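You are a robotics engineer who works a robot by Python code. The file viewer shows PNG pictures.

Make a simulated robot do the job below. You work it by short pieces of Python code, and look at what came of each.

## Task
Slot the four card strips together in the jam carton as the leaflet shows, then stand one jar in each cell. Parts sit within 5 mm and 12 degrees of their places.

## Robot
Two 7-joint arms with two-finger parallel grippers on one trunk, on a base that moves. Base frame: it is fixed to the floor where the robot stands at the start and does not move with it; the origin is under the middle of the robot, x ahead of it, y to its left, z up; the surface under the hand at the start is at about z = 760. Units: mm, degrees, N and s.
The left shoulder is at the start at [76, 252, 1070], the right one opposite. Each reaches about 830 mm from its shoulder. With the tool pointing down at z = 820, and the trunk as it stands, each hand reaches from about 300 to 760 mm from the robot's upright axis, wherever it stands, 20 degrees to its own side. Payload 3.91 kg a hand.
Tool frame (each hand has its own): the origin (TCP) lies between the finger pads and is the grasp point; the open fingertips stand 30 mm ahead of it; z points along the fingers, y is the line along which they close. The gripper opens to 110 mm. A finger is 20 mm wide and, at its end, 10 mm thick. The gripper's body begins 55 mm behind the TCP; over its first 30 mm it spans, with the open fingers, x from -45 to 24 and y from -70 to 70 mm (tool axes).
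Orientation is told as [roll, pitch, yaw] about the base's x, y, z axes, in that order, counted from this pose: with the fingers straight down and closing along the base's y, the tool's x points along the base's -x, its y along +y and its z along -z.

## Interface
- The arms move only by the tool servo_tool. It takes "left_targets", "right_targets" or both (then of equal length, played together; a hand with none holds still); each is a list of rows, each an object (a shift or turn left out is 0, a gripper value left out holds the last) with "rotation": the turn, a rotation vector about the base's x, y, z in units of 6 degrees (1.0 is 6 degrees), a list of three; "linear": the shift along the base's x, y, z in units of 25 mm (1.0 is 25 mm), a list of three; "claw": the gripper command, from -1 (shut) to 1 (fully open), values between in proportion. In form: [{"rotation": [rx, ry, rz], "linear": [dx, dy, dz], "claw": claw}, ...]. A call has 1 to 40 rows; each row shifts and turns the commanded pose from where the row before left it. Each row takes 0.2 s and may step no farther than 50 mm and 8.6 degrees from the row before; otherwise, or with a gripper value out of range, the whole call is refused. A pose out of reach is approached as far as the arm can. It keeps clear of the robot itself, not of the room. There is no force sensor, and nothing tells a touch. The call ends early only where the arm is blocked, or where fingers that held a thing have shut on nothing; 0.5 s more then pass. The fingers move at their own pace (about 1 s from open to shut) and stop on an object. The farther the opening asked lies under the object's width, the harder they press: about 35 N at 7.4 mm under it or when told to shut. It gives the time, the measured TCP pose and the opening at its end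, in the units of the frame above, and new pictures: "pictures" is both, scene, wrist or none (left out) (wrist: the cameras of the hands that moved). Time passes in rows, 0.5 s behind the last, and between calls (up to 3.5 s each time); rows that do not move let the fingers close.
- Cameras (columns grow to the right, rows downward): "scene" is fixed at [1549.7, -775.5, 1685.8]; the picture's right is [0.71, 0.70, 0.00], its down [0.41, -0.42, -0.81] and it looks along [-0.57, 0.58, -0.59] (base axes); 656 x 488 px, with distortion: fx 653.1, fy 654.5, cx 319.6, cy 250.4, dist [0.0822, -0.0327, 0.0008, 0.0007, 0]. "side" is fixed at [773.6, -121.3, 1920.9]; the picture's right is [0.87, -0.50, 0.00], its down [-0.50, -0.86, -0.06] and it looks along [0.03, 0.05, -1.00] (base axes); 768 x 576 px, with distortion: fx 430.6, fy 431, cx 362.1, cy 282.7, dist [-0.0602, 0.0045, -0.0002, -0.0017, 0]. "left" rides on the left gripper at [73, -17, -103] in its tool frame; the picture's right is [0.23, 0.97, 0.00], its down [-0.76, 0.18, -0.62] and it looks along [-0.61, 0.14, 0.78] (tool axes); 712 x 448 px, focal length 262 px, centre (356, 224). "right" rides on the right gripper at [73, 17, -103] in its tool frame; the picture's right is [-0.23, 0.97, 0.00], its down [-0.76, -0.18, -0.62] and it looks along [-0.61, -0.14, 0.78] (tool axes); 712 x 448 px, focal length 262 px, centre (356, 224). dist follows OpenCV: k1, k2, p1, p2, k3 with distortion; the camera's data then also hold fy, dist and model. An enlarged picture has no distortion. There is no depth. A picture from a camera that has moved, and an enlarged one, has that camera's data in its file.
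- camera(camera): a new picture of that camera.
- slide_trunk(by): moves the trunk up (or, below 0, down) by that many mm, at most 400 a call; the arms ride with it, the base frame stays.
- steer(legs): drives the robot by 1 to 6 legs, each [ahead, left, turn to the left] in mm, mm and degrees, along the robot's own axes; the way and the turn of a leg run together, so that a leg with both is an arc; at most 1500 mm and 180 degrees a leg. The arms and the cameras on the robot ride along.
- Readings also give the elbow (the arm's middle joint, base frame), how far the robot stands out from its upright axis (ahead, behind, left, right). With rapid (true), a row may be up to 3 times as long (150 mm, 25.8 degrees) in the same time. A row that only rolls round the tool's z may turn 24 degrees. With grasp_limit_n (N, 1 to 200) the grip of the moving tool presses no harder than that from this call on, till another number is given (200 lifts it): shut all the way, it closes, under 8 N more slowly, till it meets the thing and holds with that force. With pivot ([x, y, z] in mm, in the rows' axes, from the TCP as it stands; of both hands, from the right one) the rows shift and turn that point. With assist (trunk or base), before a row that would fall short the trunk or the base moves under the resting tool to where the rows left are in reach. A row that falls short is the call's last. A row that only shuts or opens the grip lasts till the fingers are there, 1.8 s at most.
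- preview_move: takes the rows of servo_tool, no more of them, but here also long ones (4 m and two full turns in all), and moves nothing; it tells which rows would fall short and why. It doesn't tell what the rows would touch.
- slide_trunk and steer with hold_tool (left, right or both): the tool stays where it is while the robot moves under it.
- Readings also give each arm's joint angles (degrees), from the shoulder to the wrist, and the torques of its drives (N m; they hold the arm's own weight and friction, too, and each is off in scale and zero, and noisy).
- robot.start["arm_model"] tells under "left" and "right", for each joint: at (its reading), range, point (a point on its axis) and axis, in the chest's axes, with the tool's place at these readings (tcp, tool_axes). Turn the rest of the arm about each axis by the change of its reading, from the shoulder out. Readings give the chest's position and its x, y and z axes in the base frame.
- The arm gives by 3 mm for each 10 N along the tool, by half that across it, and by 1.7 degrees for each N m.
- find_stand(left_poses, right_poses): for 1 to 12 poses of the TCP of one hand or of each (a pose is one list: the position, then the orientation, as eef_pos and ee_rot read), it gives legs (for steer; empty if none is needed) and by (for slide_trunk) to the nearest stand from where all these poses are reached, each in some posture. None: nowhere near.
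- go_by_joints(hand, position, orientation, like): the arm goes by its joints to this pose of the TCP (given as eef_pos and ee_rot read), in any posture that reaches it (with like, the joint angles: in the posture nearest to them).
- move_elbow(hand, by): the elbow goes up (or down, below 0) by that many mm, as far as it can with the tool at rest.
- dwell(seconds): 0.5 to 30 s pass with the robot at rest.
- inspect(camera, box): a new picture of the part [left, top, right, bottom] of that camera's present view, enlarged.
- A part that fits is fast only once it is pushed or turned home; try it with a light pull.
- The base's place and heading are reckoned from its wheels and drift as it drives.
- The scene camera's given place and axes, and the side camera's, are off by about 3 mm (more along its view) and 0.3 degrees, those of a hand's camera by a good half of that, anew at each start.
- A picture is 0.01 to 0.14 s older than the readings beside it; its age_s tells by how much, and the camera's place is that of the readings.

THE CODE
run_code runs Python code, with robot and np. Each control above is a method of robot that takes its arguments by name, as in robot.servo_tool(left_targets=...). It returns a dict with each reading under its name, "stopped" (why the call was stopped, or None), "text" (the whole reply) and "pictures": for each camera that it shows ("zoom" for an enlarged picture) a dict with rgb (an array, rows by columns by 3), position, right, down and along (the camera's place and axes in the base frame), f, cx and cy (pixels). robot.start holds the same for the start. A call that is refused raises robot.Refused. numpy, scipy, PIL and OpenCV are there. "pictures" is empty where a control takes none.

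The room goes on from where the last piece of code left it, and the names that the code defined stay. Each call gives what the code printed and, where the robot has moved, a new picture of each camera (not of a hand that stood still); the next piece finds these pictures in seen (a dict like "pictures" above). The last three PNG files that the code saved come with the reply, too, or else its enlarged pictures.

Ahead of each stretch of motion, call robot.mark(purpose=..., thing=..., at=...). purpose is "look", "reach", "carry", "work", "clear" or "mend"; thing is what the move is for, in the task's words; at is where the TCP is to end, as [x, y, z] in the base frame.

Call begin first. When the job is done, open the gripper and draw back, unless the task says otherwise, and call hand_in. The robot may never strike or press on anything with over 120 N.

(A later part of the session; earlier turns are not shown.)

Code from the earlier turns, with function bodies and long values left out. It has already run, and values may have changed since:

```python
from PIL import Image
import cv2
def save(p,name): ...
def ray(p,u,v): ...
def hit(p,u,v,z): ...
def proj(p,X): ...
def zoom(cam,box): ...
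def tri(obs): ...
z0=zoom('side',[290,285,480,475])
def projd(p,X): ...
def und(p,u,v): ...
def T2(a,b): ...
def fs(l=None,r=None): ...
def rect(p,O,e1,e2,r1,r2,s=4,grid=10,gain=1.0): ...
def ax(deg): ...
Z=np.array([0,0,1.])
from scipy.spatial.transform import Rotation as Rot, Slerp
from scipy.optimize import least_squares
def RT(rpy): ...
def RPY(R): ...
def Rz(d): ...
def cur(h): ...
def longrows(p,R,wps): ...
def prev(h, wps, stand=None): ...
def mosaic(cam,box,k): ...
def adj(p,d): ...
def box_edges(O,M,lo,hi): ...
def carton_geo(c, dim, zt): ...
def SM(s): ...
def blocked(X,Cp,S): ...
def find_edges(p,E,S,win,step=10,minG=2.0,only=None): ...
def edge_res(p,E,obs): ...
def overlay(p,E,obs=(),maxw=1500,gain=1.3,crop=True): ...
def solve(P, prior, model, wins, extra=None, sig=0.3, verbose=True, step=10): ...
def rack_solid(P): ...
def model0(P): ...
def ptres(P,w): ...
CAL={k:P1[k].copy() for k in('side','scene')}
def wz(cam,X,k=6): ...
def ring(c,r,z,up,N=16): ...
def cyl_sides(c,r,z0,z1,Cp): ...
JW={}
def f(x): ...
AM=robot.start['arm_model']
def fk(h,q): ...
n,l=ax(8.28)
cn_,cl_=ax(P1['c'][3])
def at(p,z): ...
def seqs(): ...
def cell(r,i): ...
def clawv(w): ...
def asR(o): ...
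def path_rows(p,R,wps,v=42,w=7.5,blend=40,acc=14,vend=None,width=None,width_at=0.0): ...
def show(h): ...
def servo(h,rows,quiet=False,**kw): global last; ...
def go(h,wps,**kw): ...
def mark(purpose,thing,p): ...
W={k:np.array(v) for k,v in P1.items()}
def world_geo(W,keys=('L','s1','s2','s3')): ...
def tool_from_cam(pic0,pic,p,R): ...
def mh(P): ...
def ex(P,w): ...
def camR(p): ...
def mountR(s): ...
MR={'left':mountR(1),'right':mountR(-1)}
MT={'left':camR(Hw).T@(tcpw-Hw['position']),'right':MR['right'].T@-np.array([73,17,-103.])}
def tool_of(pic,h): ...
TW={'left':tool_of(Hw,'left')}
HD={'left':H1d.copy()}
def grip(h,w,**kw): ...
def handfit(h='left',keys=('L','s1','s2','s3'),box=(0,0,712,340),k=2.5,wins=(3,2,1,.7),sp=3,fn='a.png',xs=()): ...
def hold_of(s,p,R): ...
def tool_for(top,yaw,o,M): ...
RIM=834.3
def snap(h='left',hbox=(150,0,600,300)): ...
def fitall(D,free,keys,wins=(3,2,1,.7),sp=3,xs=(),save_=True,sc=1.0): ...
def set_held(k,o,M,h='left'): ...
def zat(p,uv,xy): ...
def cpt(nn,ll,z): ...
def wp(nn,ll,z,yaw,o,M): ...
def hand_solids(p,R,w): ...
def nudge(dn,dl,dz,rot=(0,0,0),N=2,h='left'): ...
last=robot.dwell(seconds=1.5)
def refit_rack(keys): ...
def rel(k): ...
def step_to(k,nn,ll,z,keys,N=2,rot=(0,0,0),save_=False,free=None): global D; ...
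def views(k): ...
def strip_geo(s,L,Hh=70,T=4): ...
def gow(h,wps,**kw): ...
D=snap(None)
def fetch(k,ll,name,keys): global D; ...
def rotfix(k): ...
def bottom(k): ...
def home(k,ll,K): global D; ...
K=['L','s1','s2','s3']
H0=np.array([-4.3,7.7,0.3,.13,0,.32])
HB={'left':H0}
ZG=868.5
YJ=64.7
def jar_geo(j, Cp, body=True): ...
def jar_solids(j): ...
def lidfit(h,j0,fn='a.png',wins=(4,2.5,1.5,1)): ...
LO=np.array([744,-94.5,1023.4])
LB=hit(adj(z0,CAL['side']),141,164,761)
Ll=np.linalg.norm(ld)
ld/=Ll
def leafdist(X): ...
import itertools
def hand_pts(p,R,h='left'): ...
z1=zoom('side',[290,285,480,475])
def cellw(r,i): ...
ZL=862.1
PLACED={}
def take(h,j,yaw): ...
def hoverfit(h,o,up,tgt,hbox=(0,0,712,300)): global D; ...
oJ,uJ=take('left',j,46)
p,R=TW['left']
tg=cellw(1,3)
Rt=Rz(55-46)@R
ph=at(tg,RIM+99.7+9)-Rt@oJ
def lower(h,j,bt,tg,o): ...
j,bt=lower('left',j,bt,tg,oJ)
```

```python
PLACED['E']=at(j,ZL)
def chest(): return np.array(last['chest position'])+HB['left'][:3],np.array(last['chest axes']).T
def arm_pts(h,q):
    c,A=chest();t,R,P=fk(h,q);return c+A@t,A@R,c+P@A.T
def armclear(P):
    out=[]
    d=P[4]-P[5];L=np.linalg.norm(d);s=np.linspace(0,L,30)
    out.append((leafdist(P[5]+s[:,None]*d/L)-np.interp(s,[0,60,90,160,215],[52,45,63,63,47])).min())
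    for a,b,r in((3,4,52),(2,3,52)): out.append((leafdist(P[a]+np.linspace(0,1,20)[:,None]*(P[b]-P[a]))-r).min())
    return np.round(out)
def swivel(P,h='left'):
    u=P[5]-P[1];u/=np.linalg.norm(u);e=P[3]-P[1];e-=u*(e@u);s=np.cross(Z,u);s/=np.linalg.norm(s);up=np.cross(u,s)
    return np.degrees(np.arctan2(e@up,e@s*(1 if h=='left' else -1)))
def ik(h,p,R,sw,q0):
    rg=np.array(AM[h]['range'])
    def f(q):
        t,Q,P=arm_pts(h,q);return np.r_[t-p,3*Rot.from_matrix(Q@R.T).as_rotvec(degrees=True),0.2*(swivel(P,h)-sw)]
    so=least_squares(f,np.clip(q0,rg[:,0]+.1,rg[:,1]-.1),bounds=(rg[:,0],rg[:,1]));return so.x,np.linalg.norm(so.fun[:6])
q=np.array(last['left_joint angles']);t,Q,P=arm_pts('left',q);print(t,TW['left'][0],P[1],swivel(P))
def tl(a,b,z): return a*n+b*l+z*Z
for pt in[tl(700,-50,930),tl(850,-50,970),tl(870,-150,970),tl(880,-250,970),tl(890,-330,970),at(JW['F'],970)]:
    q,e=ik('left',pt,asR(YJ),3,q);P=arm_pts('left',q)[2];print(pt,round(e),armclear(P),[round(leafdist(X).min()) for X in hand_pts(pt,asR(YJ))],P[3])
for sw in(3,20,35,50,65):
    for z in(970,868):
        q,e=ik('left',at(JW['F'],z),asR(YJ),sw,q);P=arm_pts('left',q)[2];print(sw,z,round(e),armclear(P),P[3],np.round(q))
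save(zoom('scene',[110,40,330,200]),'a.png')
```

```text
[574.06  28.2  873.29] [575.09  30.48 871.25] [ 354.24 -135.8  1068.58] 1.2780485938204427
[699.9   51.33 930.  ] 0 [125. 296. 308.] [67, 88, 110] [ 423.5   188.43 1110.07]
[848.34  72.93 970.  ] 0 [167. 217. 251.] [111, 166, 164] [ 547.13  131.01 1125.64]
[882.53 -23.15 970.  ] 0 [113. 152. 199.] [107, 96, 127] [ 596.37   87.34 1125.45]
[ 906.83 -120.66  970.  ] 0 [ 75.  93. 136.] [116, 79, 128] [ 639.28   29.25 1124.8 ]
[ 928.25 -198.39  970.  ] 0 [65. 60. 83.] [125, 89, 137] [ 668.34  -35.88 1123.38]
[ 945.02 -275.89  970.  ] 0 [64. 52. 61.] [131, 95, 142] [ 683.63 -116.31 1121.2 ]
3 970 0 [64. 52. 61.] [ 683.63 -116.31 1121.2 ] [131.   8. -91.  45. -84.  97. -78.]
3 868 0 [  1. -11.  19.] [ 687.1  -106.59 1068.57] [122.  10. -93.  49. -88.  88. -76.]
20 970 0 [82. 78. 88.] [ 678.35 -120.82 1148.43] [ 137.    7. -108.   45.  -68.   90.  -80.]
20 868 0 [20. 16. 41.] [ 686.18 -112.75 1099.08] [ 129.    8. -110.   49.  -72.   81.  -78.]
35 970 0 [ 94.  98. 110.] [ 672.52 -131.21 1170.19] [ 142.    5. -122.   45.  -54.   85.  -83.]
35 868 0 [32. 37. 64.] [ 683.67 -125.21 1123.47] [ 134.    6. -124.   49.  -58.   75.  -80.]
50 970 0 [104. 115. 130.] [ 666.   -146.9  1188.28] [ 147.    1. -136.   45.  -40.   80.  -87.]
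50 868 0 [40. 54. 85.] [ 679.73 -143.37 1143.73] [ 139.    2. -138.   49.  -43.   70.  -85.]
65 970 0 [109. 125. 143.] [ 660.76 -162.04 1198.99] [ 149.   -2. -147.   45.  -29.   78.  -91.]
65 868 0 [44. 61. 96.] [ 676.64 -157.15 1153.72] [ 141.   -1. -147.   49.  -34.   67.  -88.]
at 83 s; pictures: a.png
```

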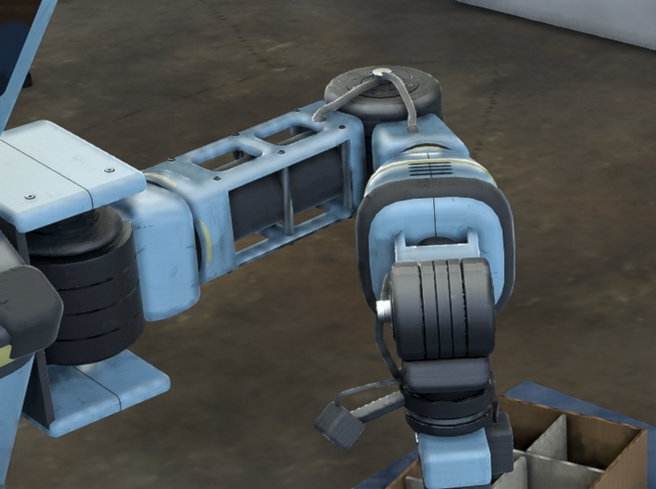

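```python
p,R=TW['left'];mark('clear','jar',at(p,910))
servo('left',[{'claw':clawv(80)}],quiet=True)
g=at(JW['F'],ZG);HD['left']=H0.copy()
mark('reach','jar behind the leaflet',g)
wps=[(at(p,925),R),(tl(700,-45,940),60),(tl(865,-50,960),YJ),(at(g,960),YJ)]
print(prev('left',[(np.array(a)-[-3.5,9.5,-1.3],b) for a,b in wps])['text'])
gow('left',wps,v=40,blend=[22,40,70],acc=10,vend=8)
print('clear',armclear(arm_pts('left',np.array(last['left_joint angles']))[2]))
last=robot.move_elbow(hand='left',by=65);show('left')
P=arm_pts('left',np.array(last['left_joint angles']))[2];print('clear',armclear(P),'swivel',swivel(P))
```

```text
every row is in reach
t 88.2 stop None | [944.1, -287.6, 962.5] [-0.1, 0.1, 64.7] w 79.5 elbow [687.7, -123.9, 1102.6] 
  q [128.2, 8.4, -84.7, 47.0, -89.6, 98.7, -76.8] tq [17.75, -0.93, 9.17, 0.94, -0.12, -0.15, -0.01] base [284.7, -393.1, 0.3] chest [342.1, -394.5, 1077.9]
  world [ 941.5  -277.72  961.13] [ 0.05 -0.06 65.07] err [-3.52 -1.82  1.13]
clear [50. 37. 49.]
t 89.7 stop None | [945.4, -288.3, 963.0] [-0.1, 0.2, 64.5] w 79.5 elbow [676.0, -137.4, 1168.5] 
  q [142.1, 5.1, -121.9, 47.0, -54.8, 83.7, -81.5] tq [16.98, 0.3, 7.97, -3.12, -0.2, 0.09, -0.04] base [284.7, -393.1, 0.3] chest [340.6, -395.5, 1078.9]
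clear [ 89.  96. 110.] swivel 34.87461858029495
at 90 s; pictures: scene, left, side
```

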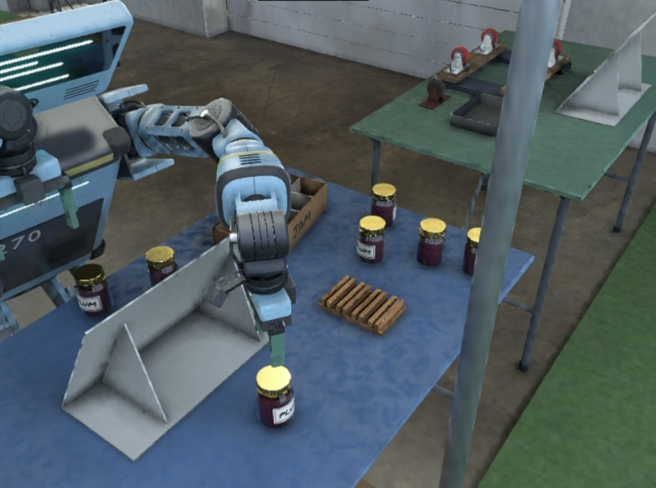

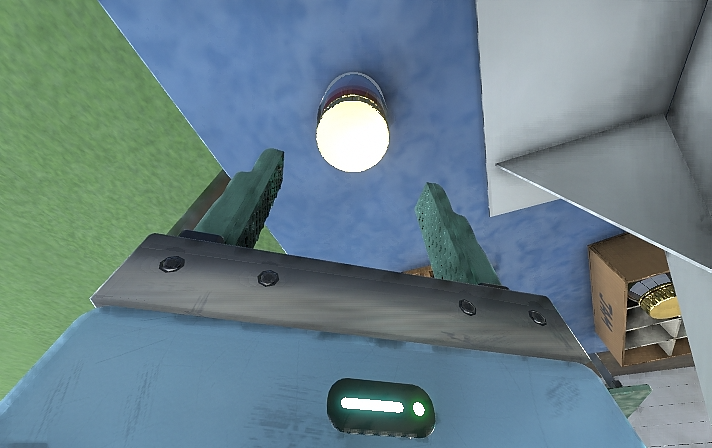

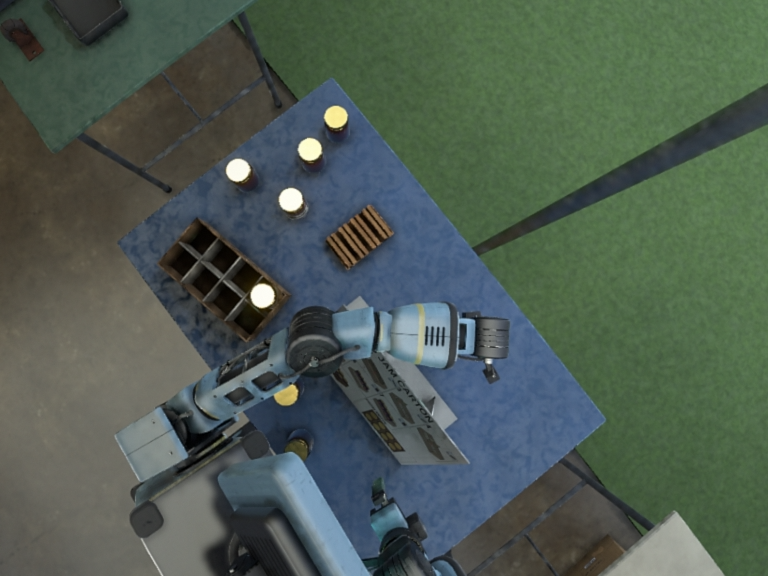

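```python
def clr():
    P=arm_pts('left',np.array(last['left_joint angles']))[2];c=armclear(P);print('clear',c,'swivel %.0f'%swivel(P));return c.min()
j=lidfit('left',JW['F'],fn=None)
gow('left',[(at(JW['F'],898),YJ)],v=25,acc=8,vend=7);clr()
j=lidfit('left',JW['F'])
save(zoom('right',[480,120,712,330]),'b.png');save(zoom('scene',[140,100,330,330]),'c.png')
```

```text
lid [ 943.33 -277.38  859.33] vs expected [-1.69 -1.48  1.2 ] in tool [ -1.58  -1.49 101.67] n 36 med 0.11
t 91.4 stop None | [951.4, -283.9, 898.1] [0.0, 0.1, 64.1] w 79.5 elbow [683.0, -137.3, 1138.0] 
  q [136.8, 5.1, -124.6, 47.7, -55.8, 77.3, -82.1] tq [17.6, -0.23, 8.01, -3.07, -0.1, 0.09, -0.05] base [284.7, -393.1, 0.3] chest [341.5, -394.8, 1079.5]
  world [ 947.65 -273.97  897.39] [-0.07 -0.05 64.55] err [ 2.63  1.92 -0.61]
clear [50. 57. 80.] swivel 36
lid [ 944.88 -276.36  859.12] vs expected [-0.14 -0.47  0.99] in tool [ 3.38  1.51 38.26] n 36 med 0.09
at 91 s; pictures: scene, left, side, a.png, b.png, c.png
```

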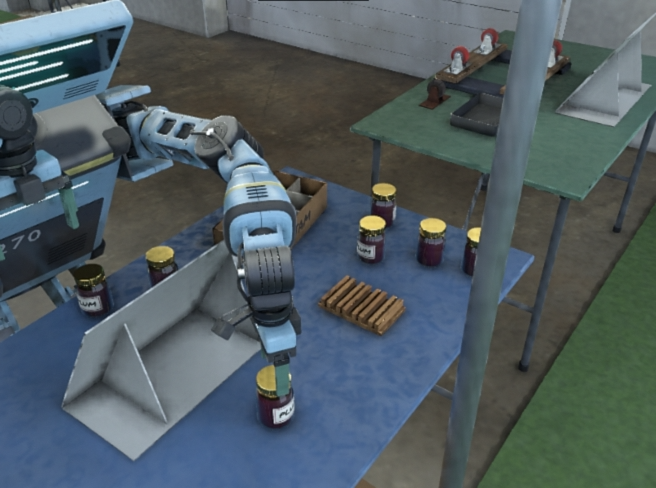

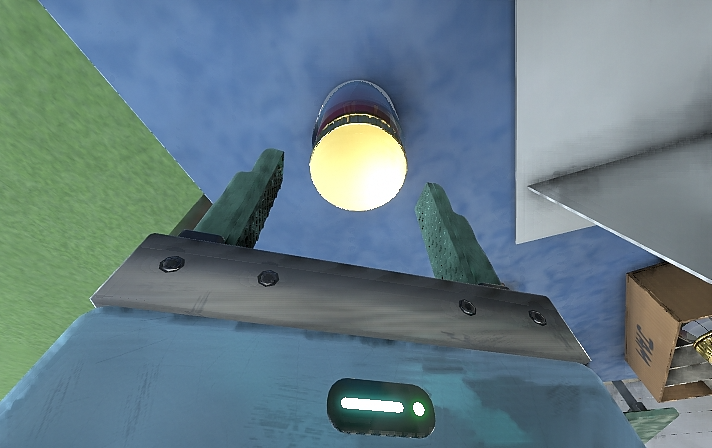

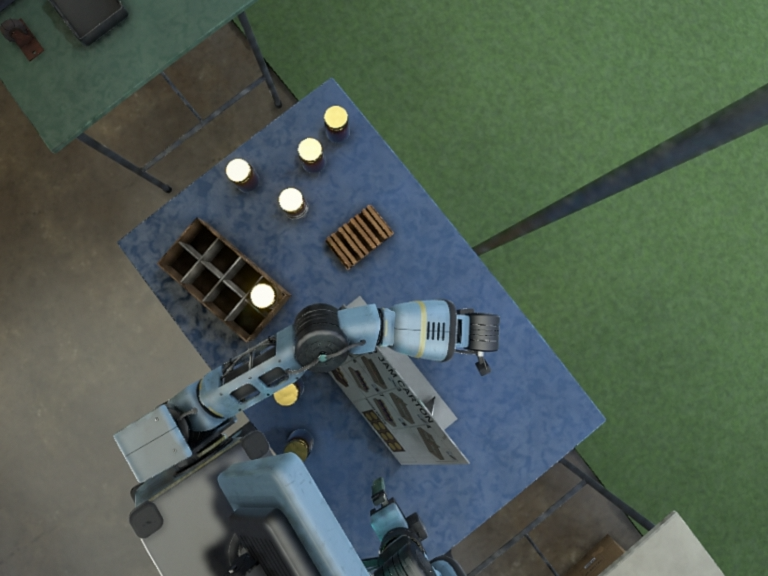

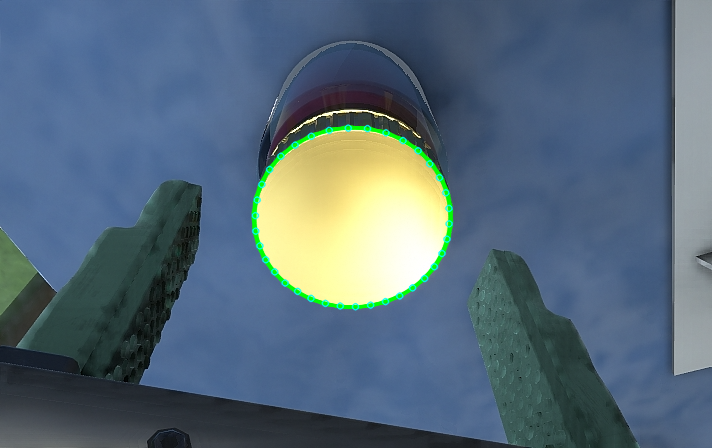

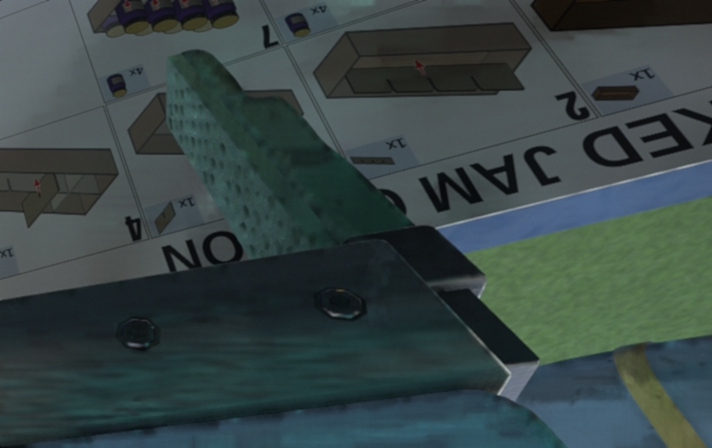

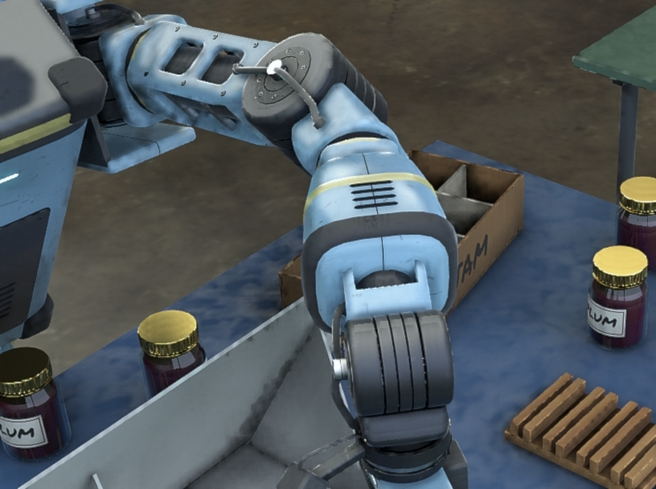

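```python
oJ,uJ=take('left',j,YJ);clr()
p,R=TW['left'];tg=cellw(1,2);ph=at(tg,RIM+99.7+10)-R@oJ
wps=[(at(p,950),R),(tl(865,-30,965),R),(at(ph+110*cn_,968),R),(at(ph,968),R),(ph,R)]
def pv(h,wps):
    off=TW[h][0]-cur(h)[0];t=prev(h,[(np.array(a)-off,b) for a,b in wps])['text'];print(t);return t.startswith('every')
assert pv('left',wps)
mark('carry','jar',at(ph,872))
gow('left',wps,v=38,blend=[35,70,40,10],acc=9,vend=6);clr()
j,bt=hoverfit('left',oJ,uJ,tg)
```

```text
t 92.6 stop None | [945.2, -286.3, 869.6] [0.0, 0.1, 64.2] w 79.5 elbow [683.8, -134.6, 1128.1] 
  q [134.7, 5.5, -125.1, 49.8, -57.2, 74.2, -80.6] tq [18.03, 0.46, 7.69, -2.51, -0.12, -0.08, -0.01] base [284.7, -393.1, 0.3] chest [341.5, -394.8, 1079.5]
  world [ 943.1  -275.8   869.54] [-0.01 -0.   64.57] err [-1.42  0.39  1.42]
t 93.7 stop None | [945.9, -286.0, 870.8] [0.0, 0.1, 64.2] w 57.6 elbow [685.0, -133.1, 1128.9] 
  q [134.8, 5.5, -125.0, 49.7, -57.2, 74.4, -80.7] tq [17.39, -0.42, 7.75, -2.55, -0.19, 0.18, -0.05] base [284.7, -393.1, 0.3] chest [341.6, -394.8, 1079.5]
  world [ 942.85 -276.57  869.58] [ 0.03  0.05 64.52]
lid [ 943.33 -276.75  859.76] vs expected [ 0.13  0.   -0.83] in tool [-0.06 -0.51  9.83] n 30 med 0.06
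clear [33. 40. 68.] swivel 36
every row is in reach
t 99.2 stop None | [553.4, 92.7, 953.1] [0.0, 0.1, 64.2] w 57.6 elbow [268.0, 177.6, 1063.0] 
  q [129.3, 110.2, -79.9, 132.1, -80.1, 104.3, -93.2] tq [2.37, -1.8, 12.55, -0.16, -0.12, 0.02, -0.11] base [284.7, -393.1, 0.3] chest [342.3, -394.4, 1079.1]
  world [551.29 102.54 951.88] [ 0.04  0.05 64.55] err [ 3.47  0.84 -1.95]
clear [246. 406. 340.] swivel -11
h [-5.07  6.21  0.32  0.26 -0.17  0.29] 
  world [550.86 101.27 952.12] [-0.05 -0.14 64.52] minus reading [-2.54  8.57 -0.98]
carton [499.31 124.79 834.04  19.74]
side 183 med 0.10 out 6; scene 178 med 0.07 out 5; left 176 med 0.14 out 10; 
lid [551.31 100.96 942.46] vs expected [-0.06 -0.16  0.16] in tool [ 0.11 -0.53  9.67] n 30 med 0.07
lid off [  2.64  -1.54 108.42] bottom off [ 2.97 -1.41  8.72]
at 99 s; pictures: scene, left, side, a.png
```

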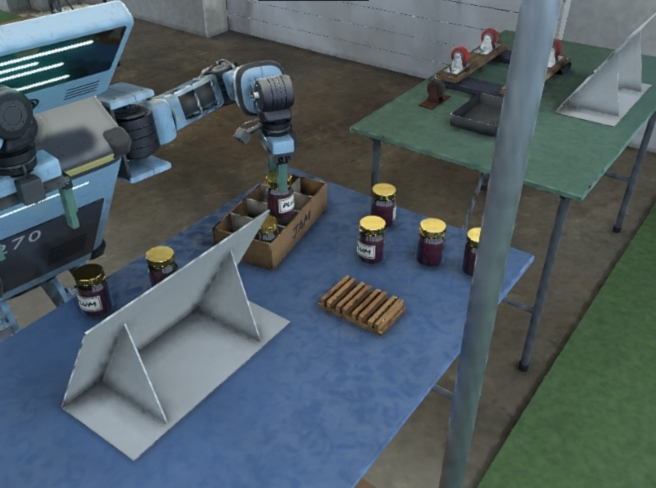

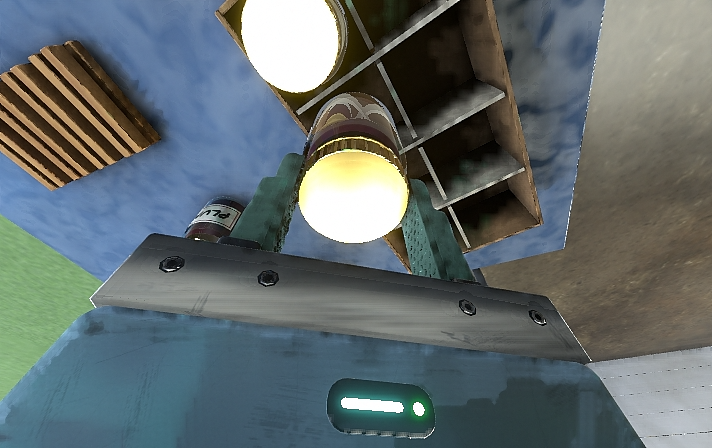

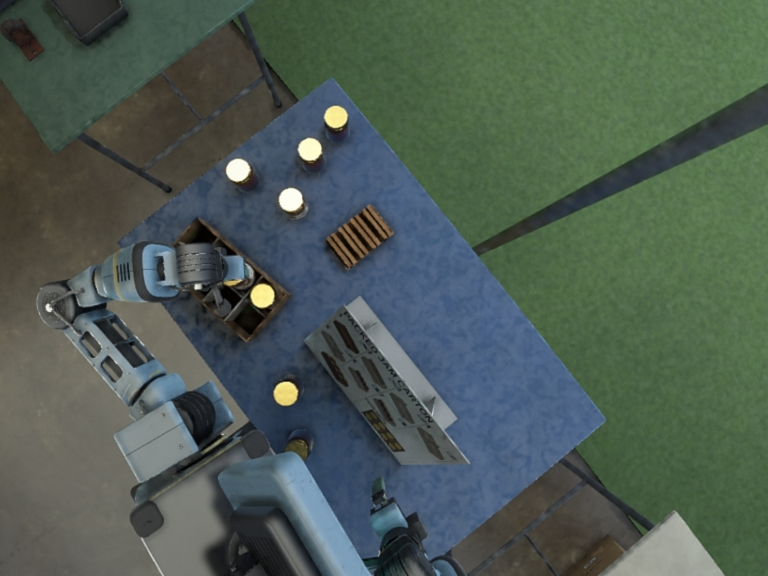

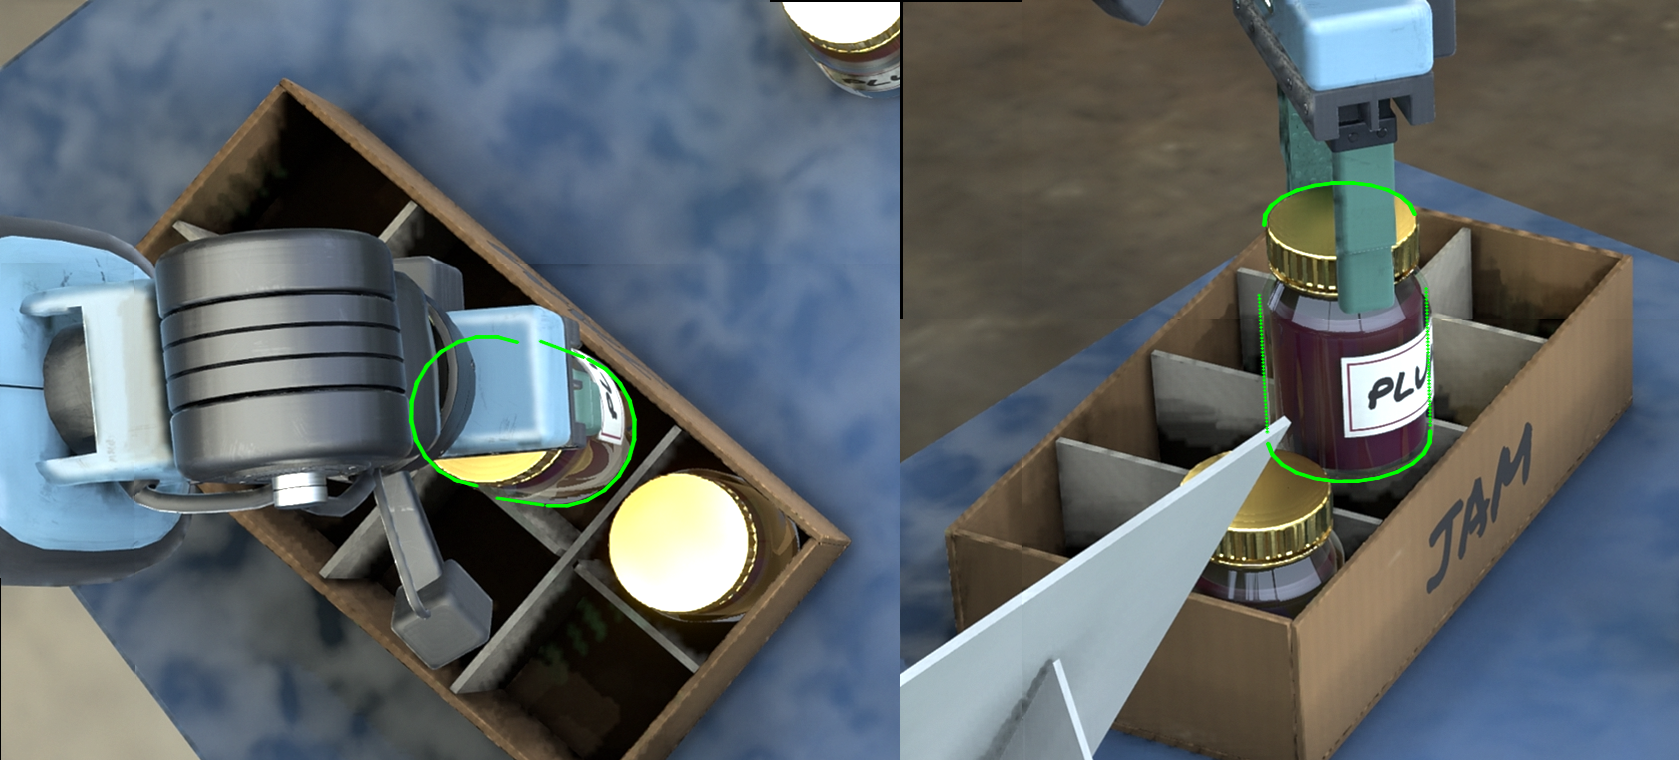

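```python
def lidfit(h,j0,fn='a.png',wins=(4,2.5,1.5,1)):
    z=zoom(h,[210,60,500,280]);z['cam']=h;z=adj(z,HD[h]);TW[h]=tool_of(z,h);S=hand_solids(*TW[h],last[h+'_gripper_width'])
    def m(P):
        j=P['j'];E=[(A,B,Z,-Z) for A,B,_,_ in ring(j,28.88,j[2],1,36)];return [(z,E,S)]
    Q,o=solve({'j':np.array(j0[:3],float)},{'j':(j0[:3],np.array([3,3,1.5]))},m,wins,verbose=False)
    r=edge_res(z,m(Q)[0][1],o[0]);p,R=TW[h]
    print('lid',Q['j'],'vs expected',Q['j']-j0[:3],'in tool',R.T@(Q['j']-p),'n',len(r),'med %.2f'%np.median(abs(r)))
    if fn: Image.fromarray(overlay(z,m(Q)[0][1],o[0],gain=1,crop=False)).save(fn)
    assert np.median(abs(r))<0.3 and len(r)>=20
    return Q['j']
def take(h,j,yaw):
    R=asR(yaw);up=R.T@Z;o=np.array([0,-0.45 if h=='left' else 0,18.5])+8.5*up
    gow(h,[(j-R@o,R)],v=14,acc=8,w=8)
    grip(h,0);assert 53<last[h+'_gripper_width']<62
    p,R=TW[h];j=lidfit(h,p+R@o,fn=None,wins=(3,2,1));p,R=TW[h]
    return R.T@(j-p),R.T@Z
def lower(h,j,bt,tg,o):
    p,R=TW[h];d=tg-(j+2*bt)/3;d[2]=0
    gow(h,[(p+d-[0,0,3],R),(p+d+[0,0,860.4-j[2]],R)],v=20,acc=4,vend=3.5,blend=2)
    HD[h]=HB[h].copy();return hoverfit(h,o,uJ,tg)
def release(h,name,j):
    assert j[2]<863.6 and np.linalg.norm((j-tg)[:2])<3.2
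    PLACED[name]=at(j,ZL);p,R=TW[h];mark('clear','jar',at(p,910))
    servo(h,[{'claw':clawv(80)}],quiet=True);HD[h]=HB[h].copy()
def reach(h,name,yaw):
    p,R=TW[h];g=at(JW[name],ZG);mark('reach','jar',g)
    gow(h,[(at(p,920),R),(at(g,920),yaw),(g+[0,0,14],yaw)],v=40,blend=[22,17],acc=10,vend=8)
    return lidfit(h,JW[name],fn='b.png')
j,bt=hoverfit('left',oJ,uJ,tg);p,R=TW['left'];oJ=R.T@(j-p)
j,bt=lower('left',j,bt,tg,oJ)
release('left','F',j)
j=reach('left','B',YJ)
```

```text
h [-5.24  5.96  0.28  0.31 -0.22  0.3 ] 
  world [550.78 101.12 952.17] [-0.08 -0.21 64.53] minus reading [-2.62  8.42 -0.93]
carton [499.31 124.79 834.04  19.74]
side 181 med 0.10 out 6; scene 179 med 0.07 out 5; left 172 med 0.13 out 9; 
lid [551.28 101.44 941.61] vs expected [-0.01  0.47 -0.73] in tool [-0.47 -0.3  10.56] n 30 med 0.04
lid off [  2.78  -1.08 107.57] bottom off [ 3.23 -0.91  7.87]
t 101.5 stop None | [550.6, 93.1, 873.7] [0.1, 0.1, 64.2] w 57.6 elbow [253.5, 174.3, 1066.1] 
  q [124.6, 113.1, -93.1, 134.1, -91.1, 90.5, -95.1] tq [0.05, -1.22, 9.68, 1.0, -0.05, -0.4, -0.1] base [284.7, -393.1, 0.3] chest [343.1, -394.8, 1080.3]
  world [546.27 103.33 874.26] [ 0.09 -0.39 64.44] err [-1.29  2.34  3.3 ]
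h [-3.12  5.97 -0.81  0.02  0.19  0.36] 
  world [547.57 102.83 872.67] [ 0.33  0.04 64.49] minus reading [-3.03  9.73 -1.03]
carton [499.31 124.78 834.03  19.73]
side 204 med 0.10 out 17; scene 181 med 0.06 out 4; left 128 med 0.13 out 4; 
lid [547.89 103.32 861.92] vs expected [-0.09  0.18 -0.19] in tool [-0.59 -0.14 10.75] n 28 med 0.05
lid off [ 0.22  1.84 27.88] bottom off [ -0.14   2.22 -71.82]
t 105.0 stop None | [756.8, 194.7, 882.2] [-0.4, 0.2, 64.6] w 79.6 elbow [448.4, 178.7, 1063.9] 
  q [118.4, 78.9, -85.1, 81.9, -90.6, 91.2, -112.8] tq [9.35, 0.54, 12.61, 1.17, -0.21, -0.03, 0.01] base [284.7, -393.1, 0.3] chest [342.2, -394.4, 1079.3]
  world [754.41 203.42 880.84] [-0.27  0.17 64.94] err [ 0.4  -1.57 -1.66]
lid [753.73 204.91 858.15] vs expected [-0.28 -0.08 -0.42] in tool [-1.13  1.36 22.68] n 36 med 0.06
at 105 s; pictures: scene, left, side, a.png, b.png
```

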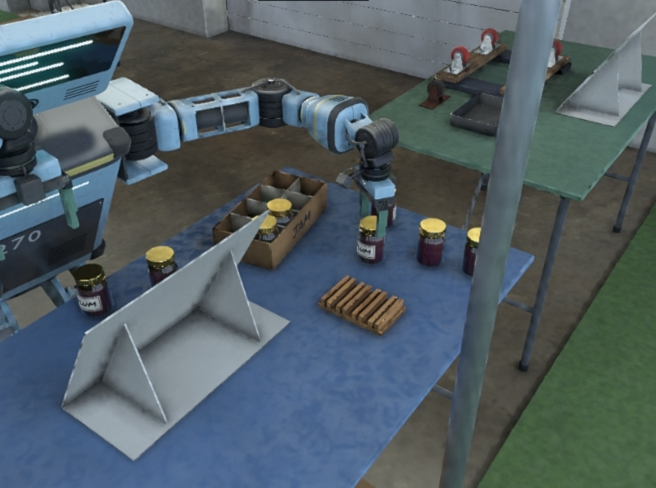

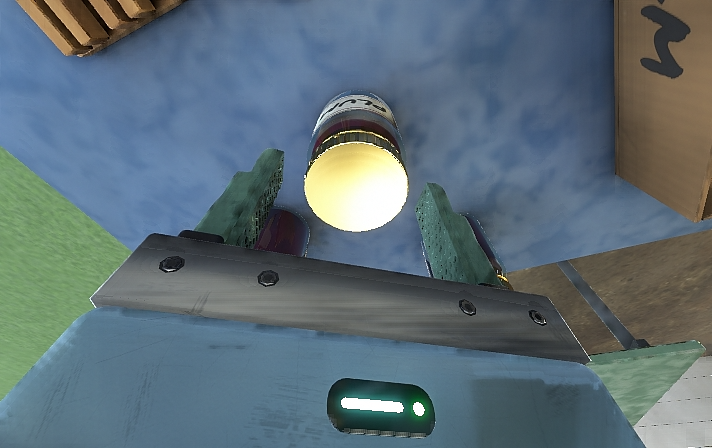

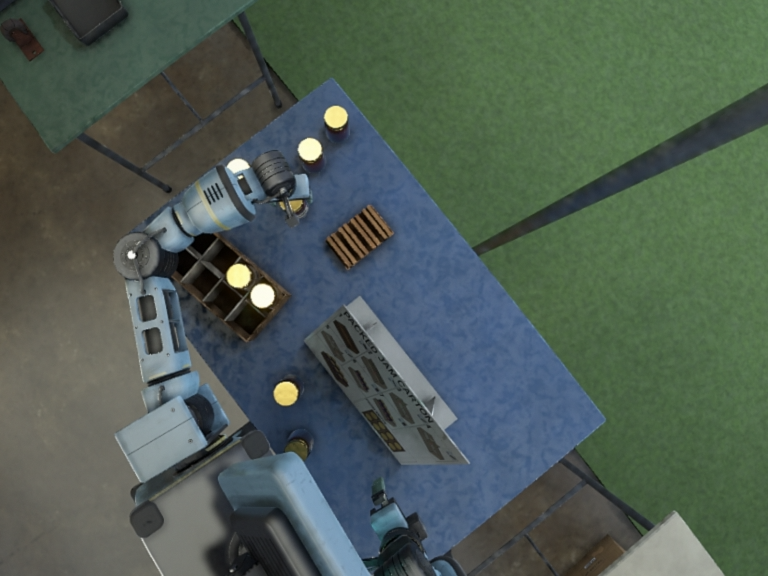

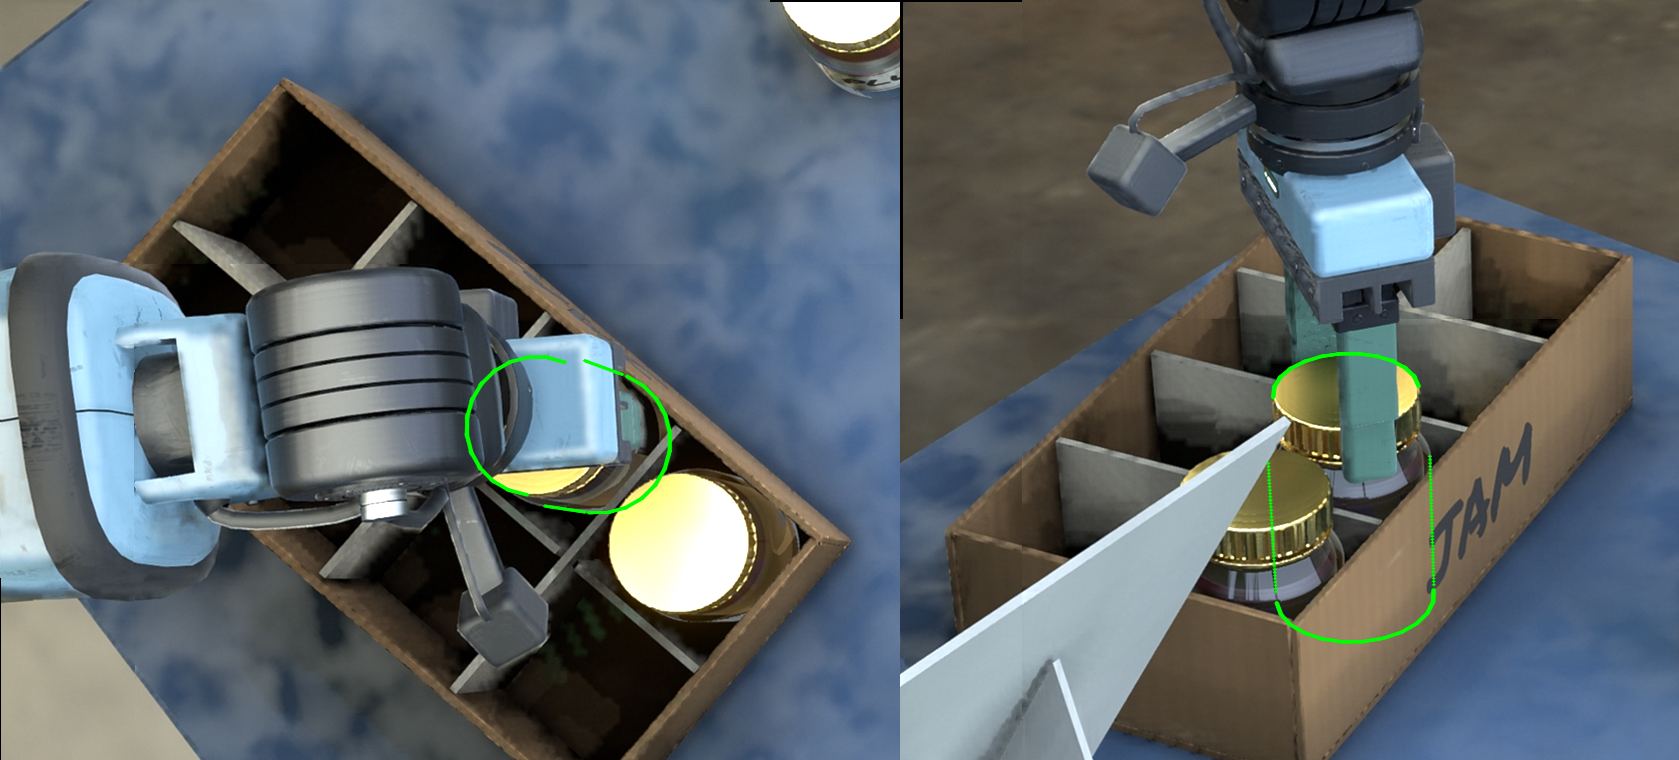

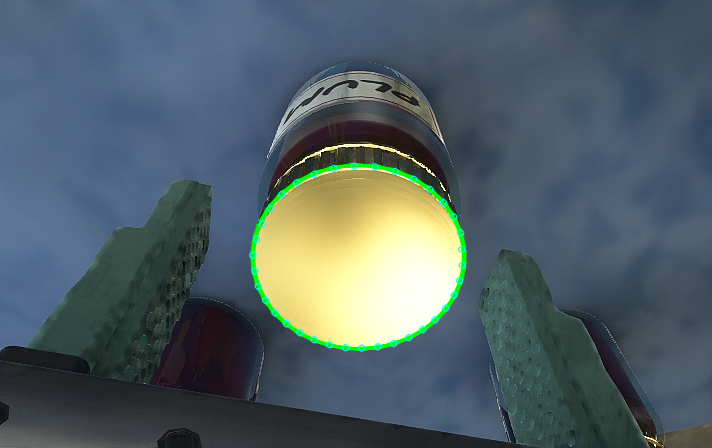

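```python
def carry(h,tg,Rt,via=(),zc=968):
    p,R=TW[h];ph=at(tg,RIM+99.7+10)-Rt@oJ;dz=ph[2]-954
    wps=[(at(p,zc+dz),R)]+[(at(v+ph-tg,zc+dz),Rt) for v in via]+[(at(ph,zc+dz),Rt),(ph,Rt)]
    assert pv(h,wps)
    mark('carry','jar',ph-[0,0,82]);HD[h]=HB[h].copy()
    gow(h,wps,v=38,blend=[40]+[40]*len(via)+[10],acc=9,vend=6)
    j,bt=hoverfit(h,oJ,uJ,tg);assert np.linalg.norm((bt-tg)[:2])<6
    return j,bt
oJ,uJ=take('left',j,YJ)
tg=cellw(1,1);j,bt=carry('left',tg,TW['left'][1],via=[tg+80*cn_])
j,bt=lower('left',j,bt,tg,oJ)
release('left','B',j)
j=reach('left','A',YJ)
```

```text
t 105.9 stop None | [755.2, 196.0, 871.1] [-0.4, 0.2, 64.6] w 79.6 elbow [447.8, 177.8, 1060.8] 
  q [116.9, 79.2, -85.5, 81.7, -90.6, 89.3, -113.2] tq [8.61, 0.93, 12.36, 1.11, -0.08, -0.12, -0.07] base [284.7, -393.1, 0.3] chest [342.2, -394.4, 1079.3]
  world [753.33 207.62 868.59] [-0.07  0.1  65.02] err [0.01 2.52 0.44]
t 106.9 stop None | [755.3, 196.0, 871.1] [0.0, 0.0, 64.4] w 57.8 elbow [447.8, 177.8, 1060.8] 
  q [116.9, 79.0, -85.4, 81.6, -90.8, 89.5, -113.4] tq [8.88, 0.14, 12.57, 0.95, -0.01, -0.02, -0.08] base [284.7, -393.1, 0.3] chest [342.0, -394.4, 1079.3]
  world [753.25 206.51 868.58] [-0.   -0.03 64.77]
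lid [753.34 206.01 858.76] vs expected [-0.32 -0.31  0.18] in tool [ 0.42 -0.29  9.82] n 30 med 0.05
every row is in reach
t 110.1 stop None | [525.0, 165.3, 955.6] [-0.2, 0.3, 64.4] w 57.8 elbow [220.3, 163.5, 1090.2] 
  q [116.8, 119.0, -72.7, 123.1, -80.6, 99.2, -110.7] tq [0.16, 0.74, 13.12, -0.03, -0.16, -0.07, -0.01] base [284.7, -393.1, 0.3] chest [341.5, -395.4, 1079.6]
  world [521.7 174.4 952.9] [-0.16  0.07 64.7 ] err [-1.01  1.17 -0.92]
h [-3.05  7.49 -0.16  0.14  0.25  0.41] 
  world [522.38 174.23 952.37] [ 0.07  0.17 64.79] minus reading [-2.62  8.93 -3.23]
carton [499.36 124.75 834.02  19.74]
side 217 med 0.12 out 11; scene 179 med 0.06 out 4; left 116 med 0.11 out 6; 
lid [522.42 173.73 942.51] vs expected [-0.02  0.03 -0.05] in tool [ 0.4  -0.26  9.86] n 30 med 0.04
lid off [ -0.02   1.08 108.48] bottom off [-0.38  0.92  8.78]
t 112.3 stop None | [526.1, 163.8, 874.2] [-0.2, 0.1, 64.4] w 57.8 elbow [217.7, 161.9, 1091.0] 
  q [114.2, 119.9, -86.8, 125.0, -88.7, 84.9, -110.8] tq [-0.56, 1.4, 11.35, 0.9, 0.06, 0.0, 0.0] base [284.7, -393.1, 0.3] chest [341.4, -395.5, 1080.0]
  world [522.67 174.26 872.49] [ 0.1  -0.07 64.83] err [-0.28  0.86  2.23]
h [-3.58  6.69 -0.96 -0.04  0.22  0.33] 
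  world [522.31 173.12 871.47] [-0.01  0.07 64.75] minus reading [-3.79  9.32 -2.73]
carton [499.35 124.76 834.01  19.74]
side 215 med 0.12 out 16; scene 183 med 0.07 out 6; left 108 med 0.10 out 6; 
lid [522.38 172.73 861.5 ] vs expected [-0.01  0.14 -0.16] in tool [ 0.3  -0.22  9.97] n 30 med 0.06
lid off [-0.4   0.15 27.47] bottom off [ -0.53   0.02 -72.23]
t 115.6 stop None | [678.5, 328.3, 884.9] [-0.2, -0.1, 64.3] w 79.6 elbow [401.8, 186.8, 1066.4] 
  q [107.9, 86.7, -73.7, 65.6, -91.7, 91.8, -137.2] tq [6.3, 3.13, 10.99, 1.37, -0.05, -0.06, -0.03] base [284.7, -393.1, 0.3] chest [341.4, -395.6, 1079.8]
  world [676.53 339.26 884.88] [-0.12 -0.13 64.69] err [ 1.35 -0.42  2.38]
lid [675.82 340.73 858.27] vs expected [ 0.64  1.06 -0.12] in tool [-0.97  1.33 26.6 ] n 36 med 0.06
at 116 s; pictures: scene, left, side, a.png, b.png
```

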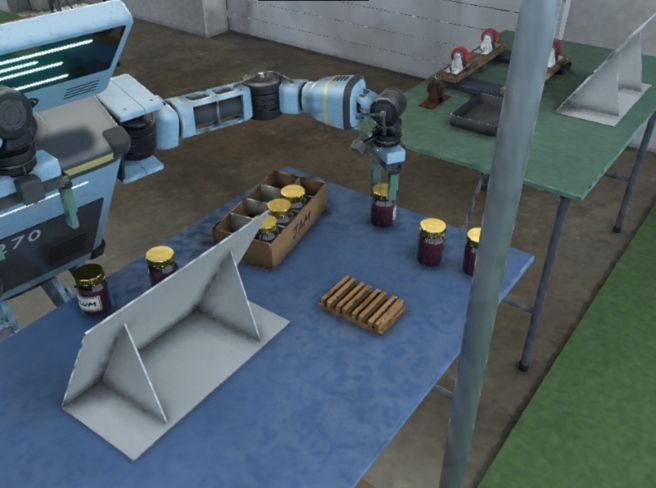

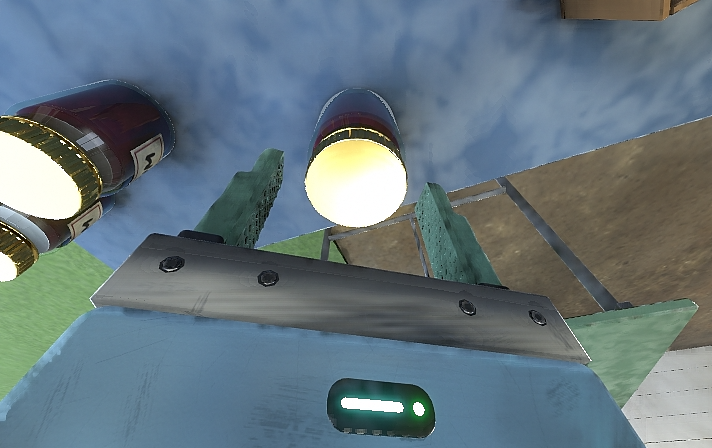

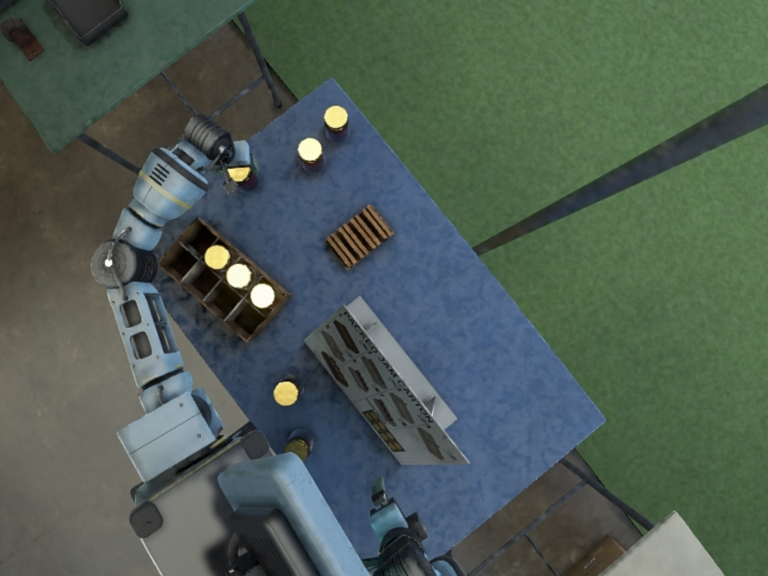

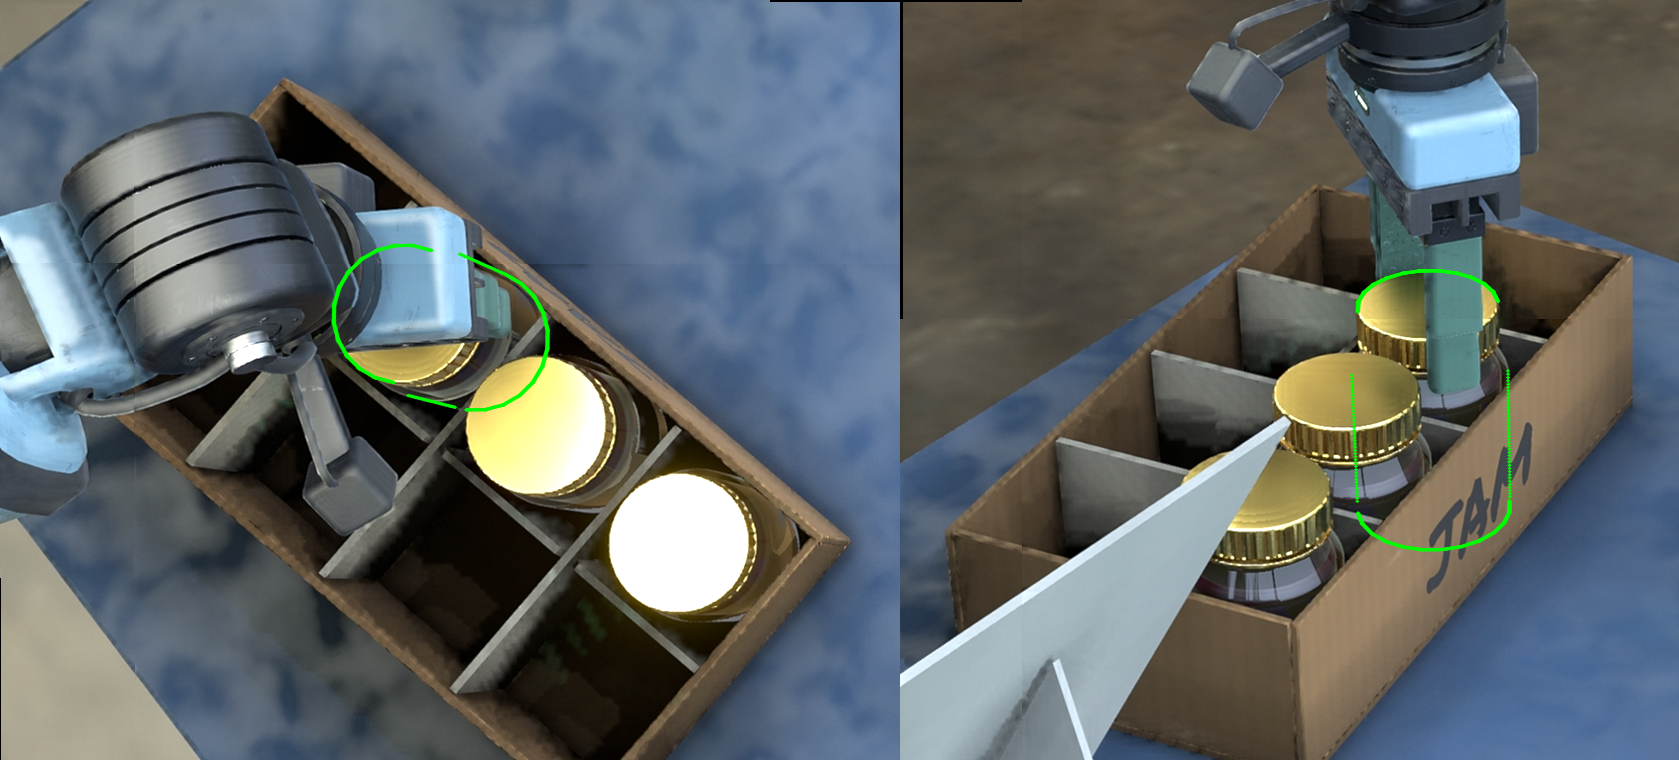

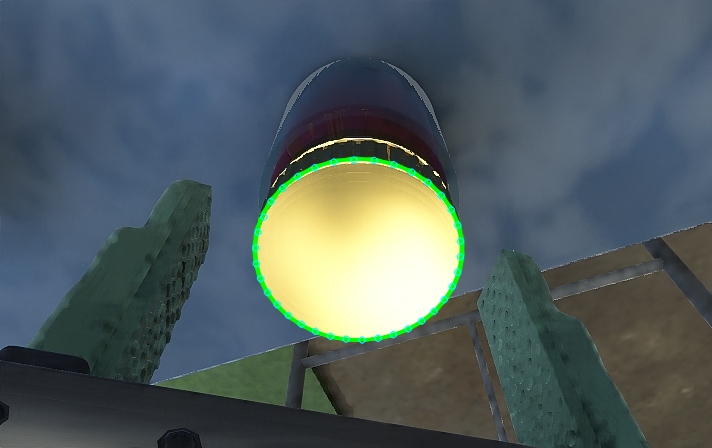

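```python
oJ,uJ=take('left',j,YJ)
tg=cellw(1,0);j,bt=carry('left',tg,TW['left'][1])
j,bt=lower('left',j,bt,tg,oJ)
release('left','A',j)
def gpose(name,R,h='left'):
    o=np.array([0,-0.45 if h=='left' else 0,18.5])+8.5*(R.T@Z);return JW[name][:3]-R@o,o
for tilt in(14,17,20):
    R=RT([0,-tilt,58]);g,o=gpose('C',R);R2=RT([0,-tilt,YJ]);t=at(cellw(-1,0),ZL)-R2@o
    S_=arm_pts('left',np.array(last['left_joint angles']))[2][1]
    print(tilt,np.linalg.norm(g-190*R[:,2]-S_),np.linalg.norm(g+[0,0,110]-190*R[:,2]-S_))
    pv('left',[(at(TW['left'][0],920),TW['left'][1]),(g+[0,0,52],R),(g,R),(g+[0,0,100],R),(t+[0,0,120],R2),(t,R2)])
```

```text
t 116.7 stop None | [677.8, 331.0, 866.6] [-0.2, 0.0, 64.3] w 79.6 elbow [407.2, 188.4, 1062.6] 
  q [105.8, 86.5, -74.7, 64.8, -90.5, 88.8, -137.8] tq [6.99, 2.94, 11.6, 0.76, -0.14, 0.05, -0.03] base [284.7, -393.1, 0.3] chest [341.4, -395.6, 1079.8]
  world [675.97 341.53 866.5 ] [-0.09 -0.3  64.63] err [ 0.56  0.61 -1.78]
t 117.7 stop None | [678.0, 331.0, 866.7] [-0.2, 0.0, 64.3] w 57.7 elbow [407.2, 188.4, 1062.6] 
  q [105.8, 86.5, -74.7, 64.8, -90.5, 88.8, -137.8] tq [6.74, 2.93, 11.02, 0.86, -0.11, 0.09, -0.05] base [284.7, -393.1, 0.3] chest [341.4, -395.6, 1079.8]
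  world [676.09 341.53 866.6 ] [-0.1  -0.3  64.63]
lid [675.9  340.37 859.17] vs expected [-0.63 -1.01  2.57] in tool [ 1.17 -0.32  7.42] n 30 med 0.03
every row is in reach
t 120.8 stop None | [498.7, 237.5, 951.4] [0.1, 0.3, 64.3] w 57.7 elbow [204.0, 151.5, 1105.1] 
  q [112.2, 122.6, -72.8, 111.2, -81.7, 96.6, -126.2] tq [-1.18, 1.18, 13.74, -0.48, -0.21, -0.02, -0.07] base [284.7, -393.1, 0.3] chest [342.3, -394.0, 1078.0]
  world [495.63 246.   949.84] [ 0.12  0.18 64.58] err [-1.54  0.08 -1.59]
h [-4.69  7.98  0.66 -0.05  0.05  0.31] 
  world [495.17 245.95 949.96] [ 0.08  0.36 64.56] minus reading [-3.53  8.45 -1.44]
carton [499.37 124.77 834.01  19.73]
side 270 med 0.12 out 15; scene 186 med 0.07 out 6; left 72 med 0.11 out 2; 
lid [494.9  245.03 942.06] vs expected [-0.02  0.31 -0.48] in tool [ 0.9  -0.16  7.9 ] n 29 med 0.05
lid off [ -1.87   0.96 108.05] bottom off [-2.91  0.38  8.36]
t 123.3 stop None | [502.3, 235.8, 870.7] [-0.2, 0.1, 64.3] w 57.7 elbow [205.9, 154.2, 1098.1] 
  q [111.7, 122.4, -86.8, 112.8, -87.0, 82.9, -125.7] tq [-1.46, 1.35, 12.81, 0.2, -0.18, 0.46, 0.03] base [284.7, -393.1, 0.3] chest [342.2, -395.0, 1079.9]
  world [497.86 245.32 869.54] [-0.14  0.09 64.55] err [ 0.09 -0.96  1.25]
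h [-4.09  6.97  0.42  0.07  0.08  0.4 ] 
  world [498.28 244.56 869.45] [-0.06 -0.   64.64] minus reading [-4.02  8.76 -1.25]
carton [499.37 124.77 834.    19.73]
side 246 med 0.12 out 16; scene 186 med 0.07 out 6; left 69 med 0.06 out 1; 
lid [498.07 243.6  861.71] vs expected [-0.    0.24 -0.32] in tool [ 0.96 -0.21  7.74] n 29 med 0.03
lid off [ 0.64 -1.46 27.7 ] bottom off [  0.22  -1.77 -72.  ]
14 615.2328229128176 621.9270959972044
every row is in reach
17 605.3996531408086 611.6770884715213
every row is in reach
20 595.7828155397166 601.5274600463749
every row is in reach
at 124 s; pictures: scene, left, side, a.png
```

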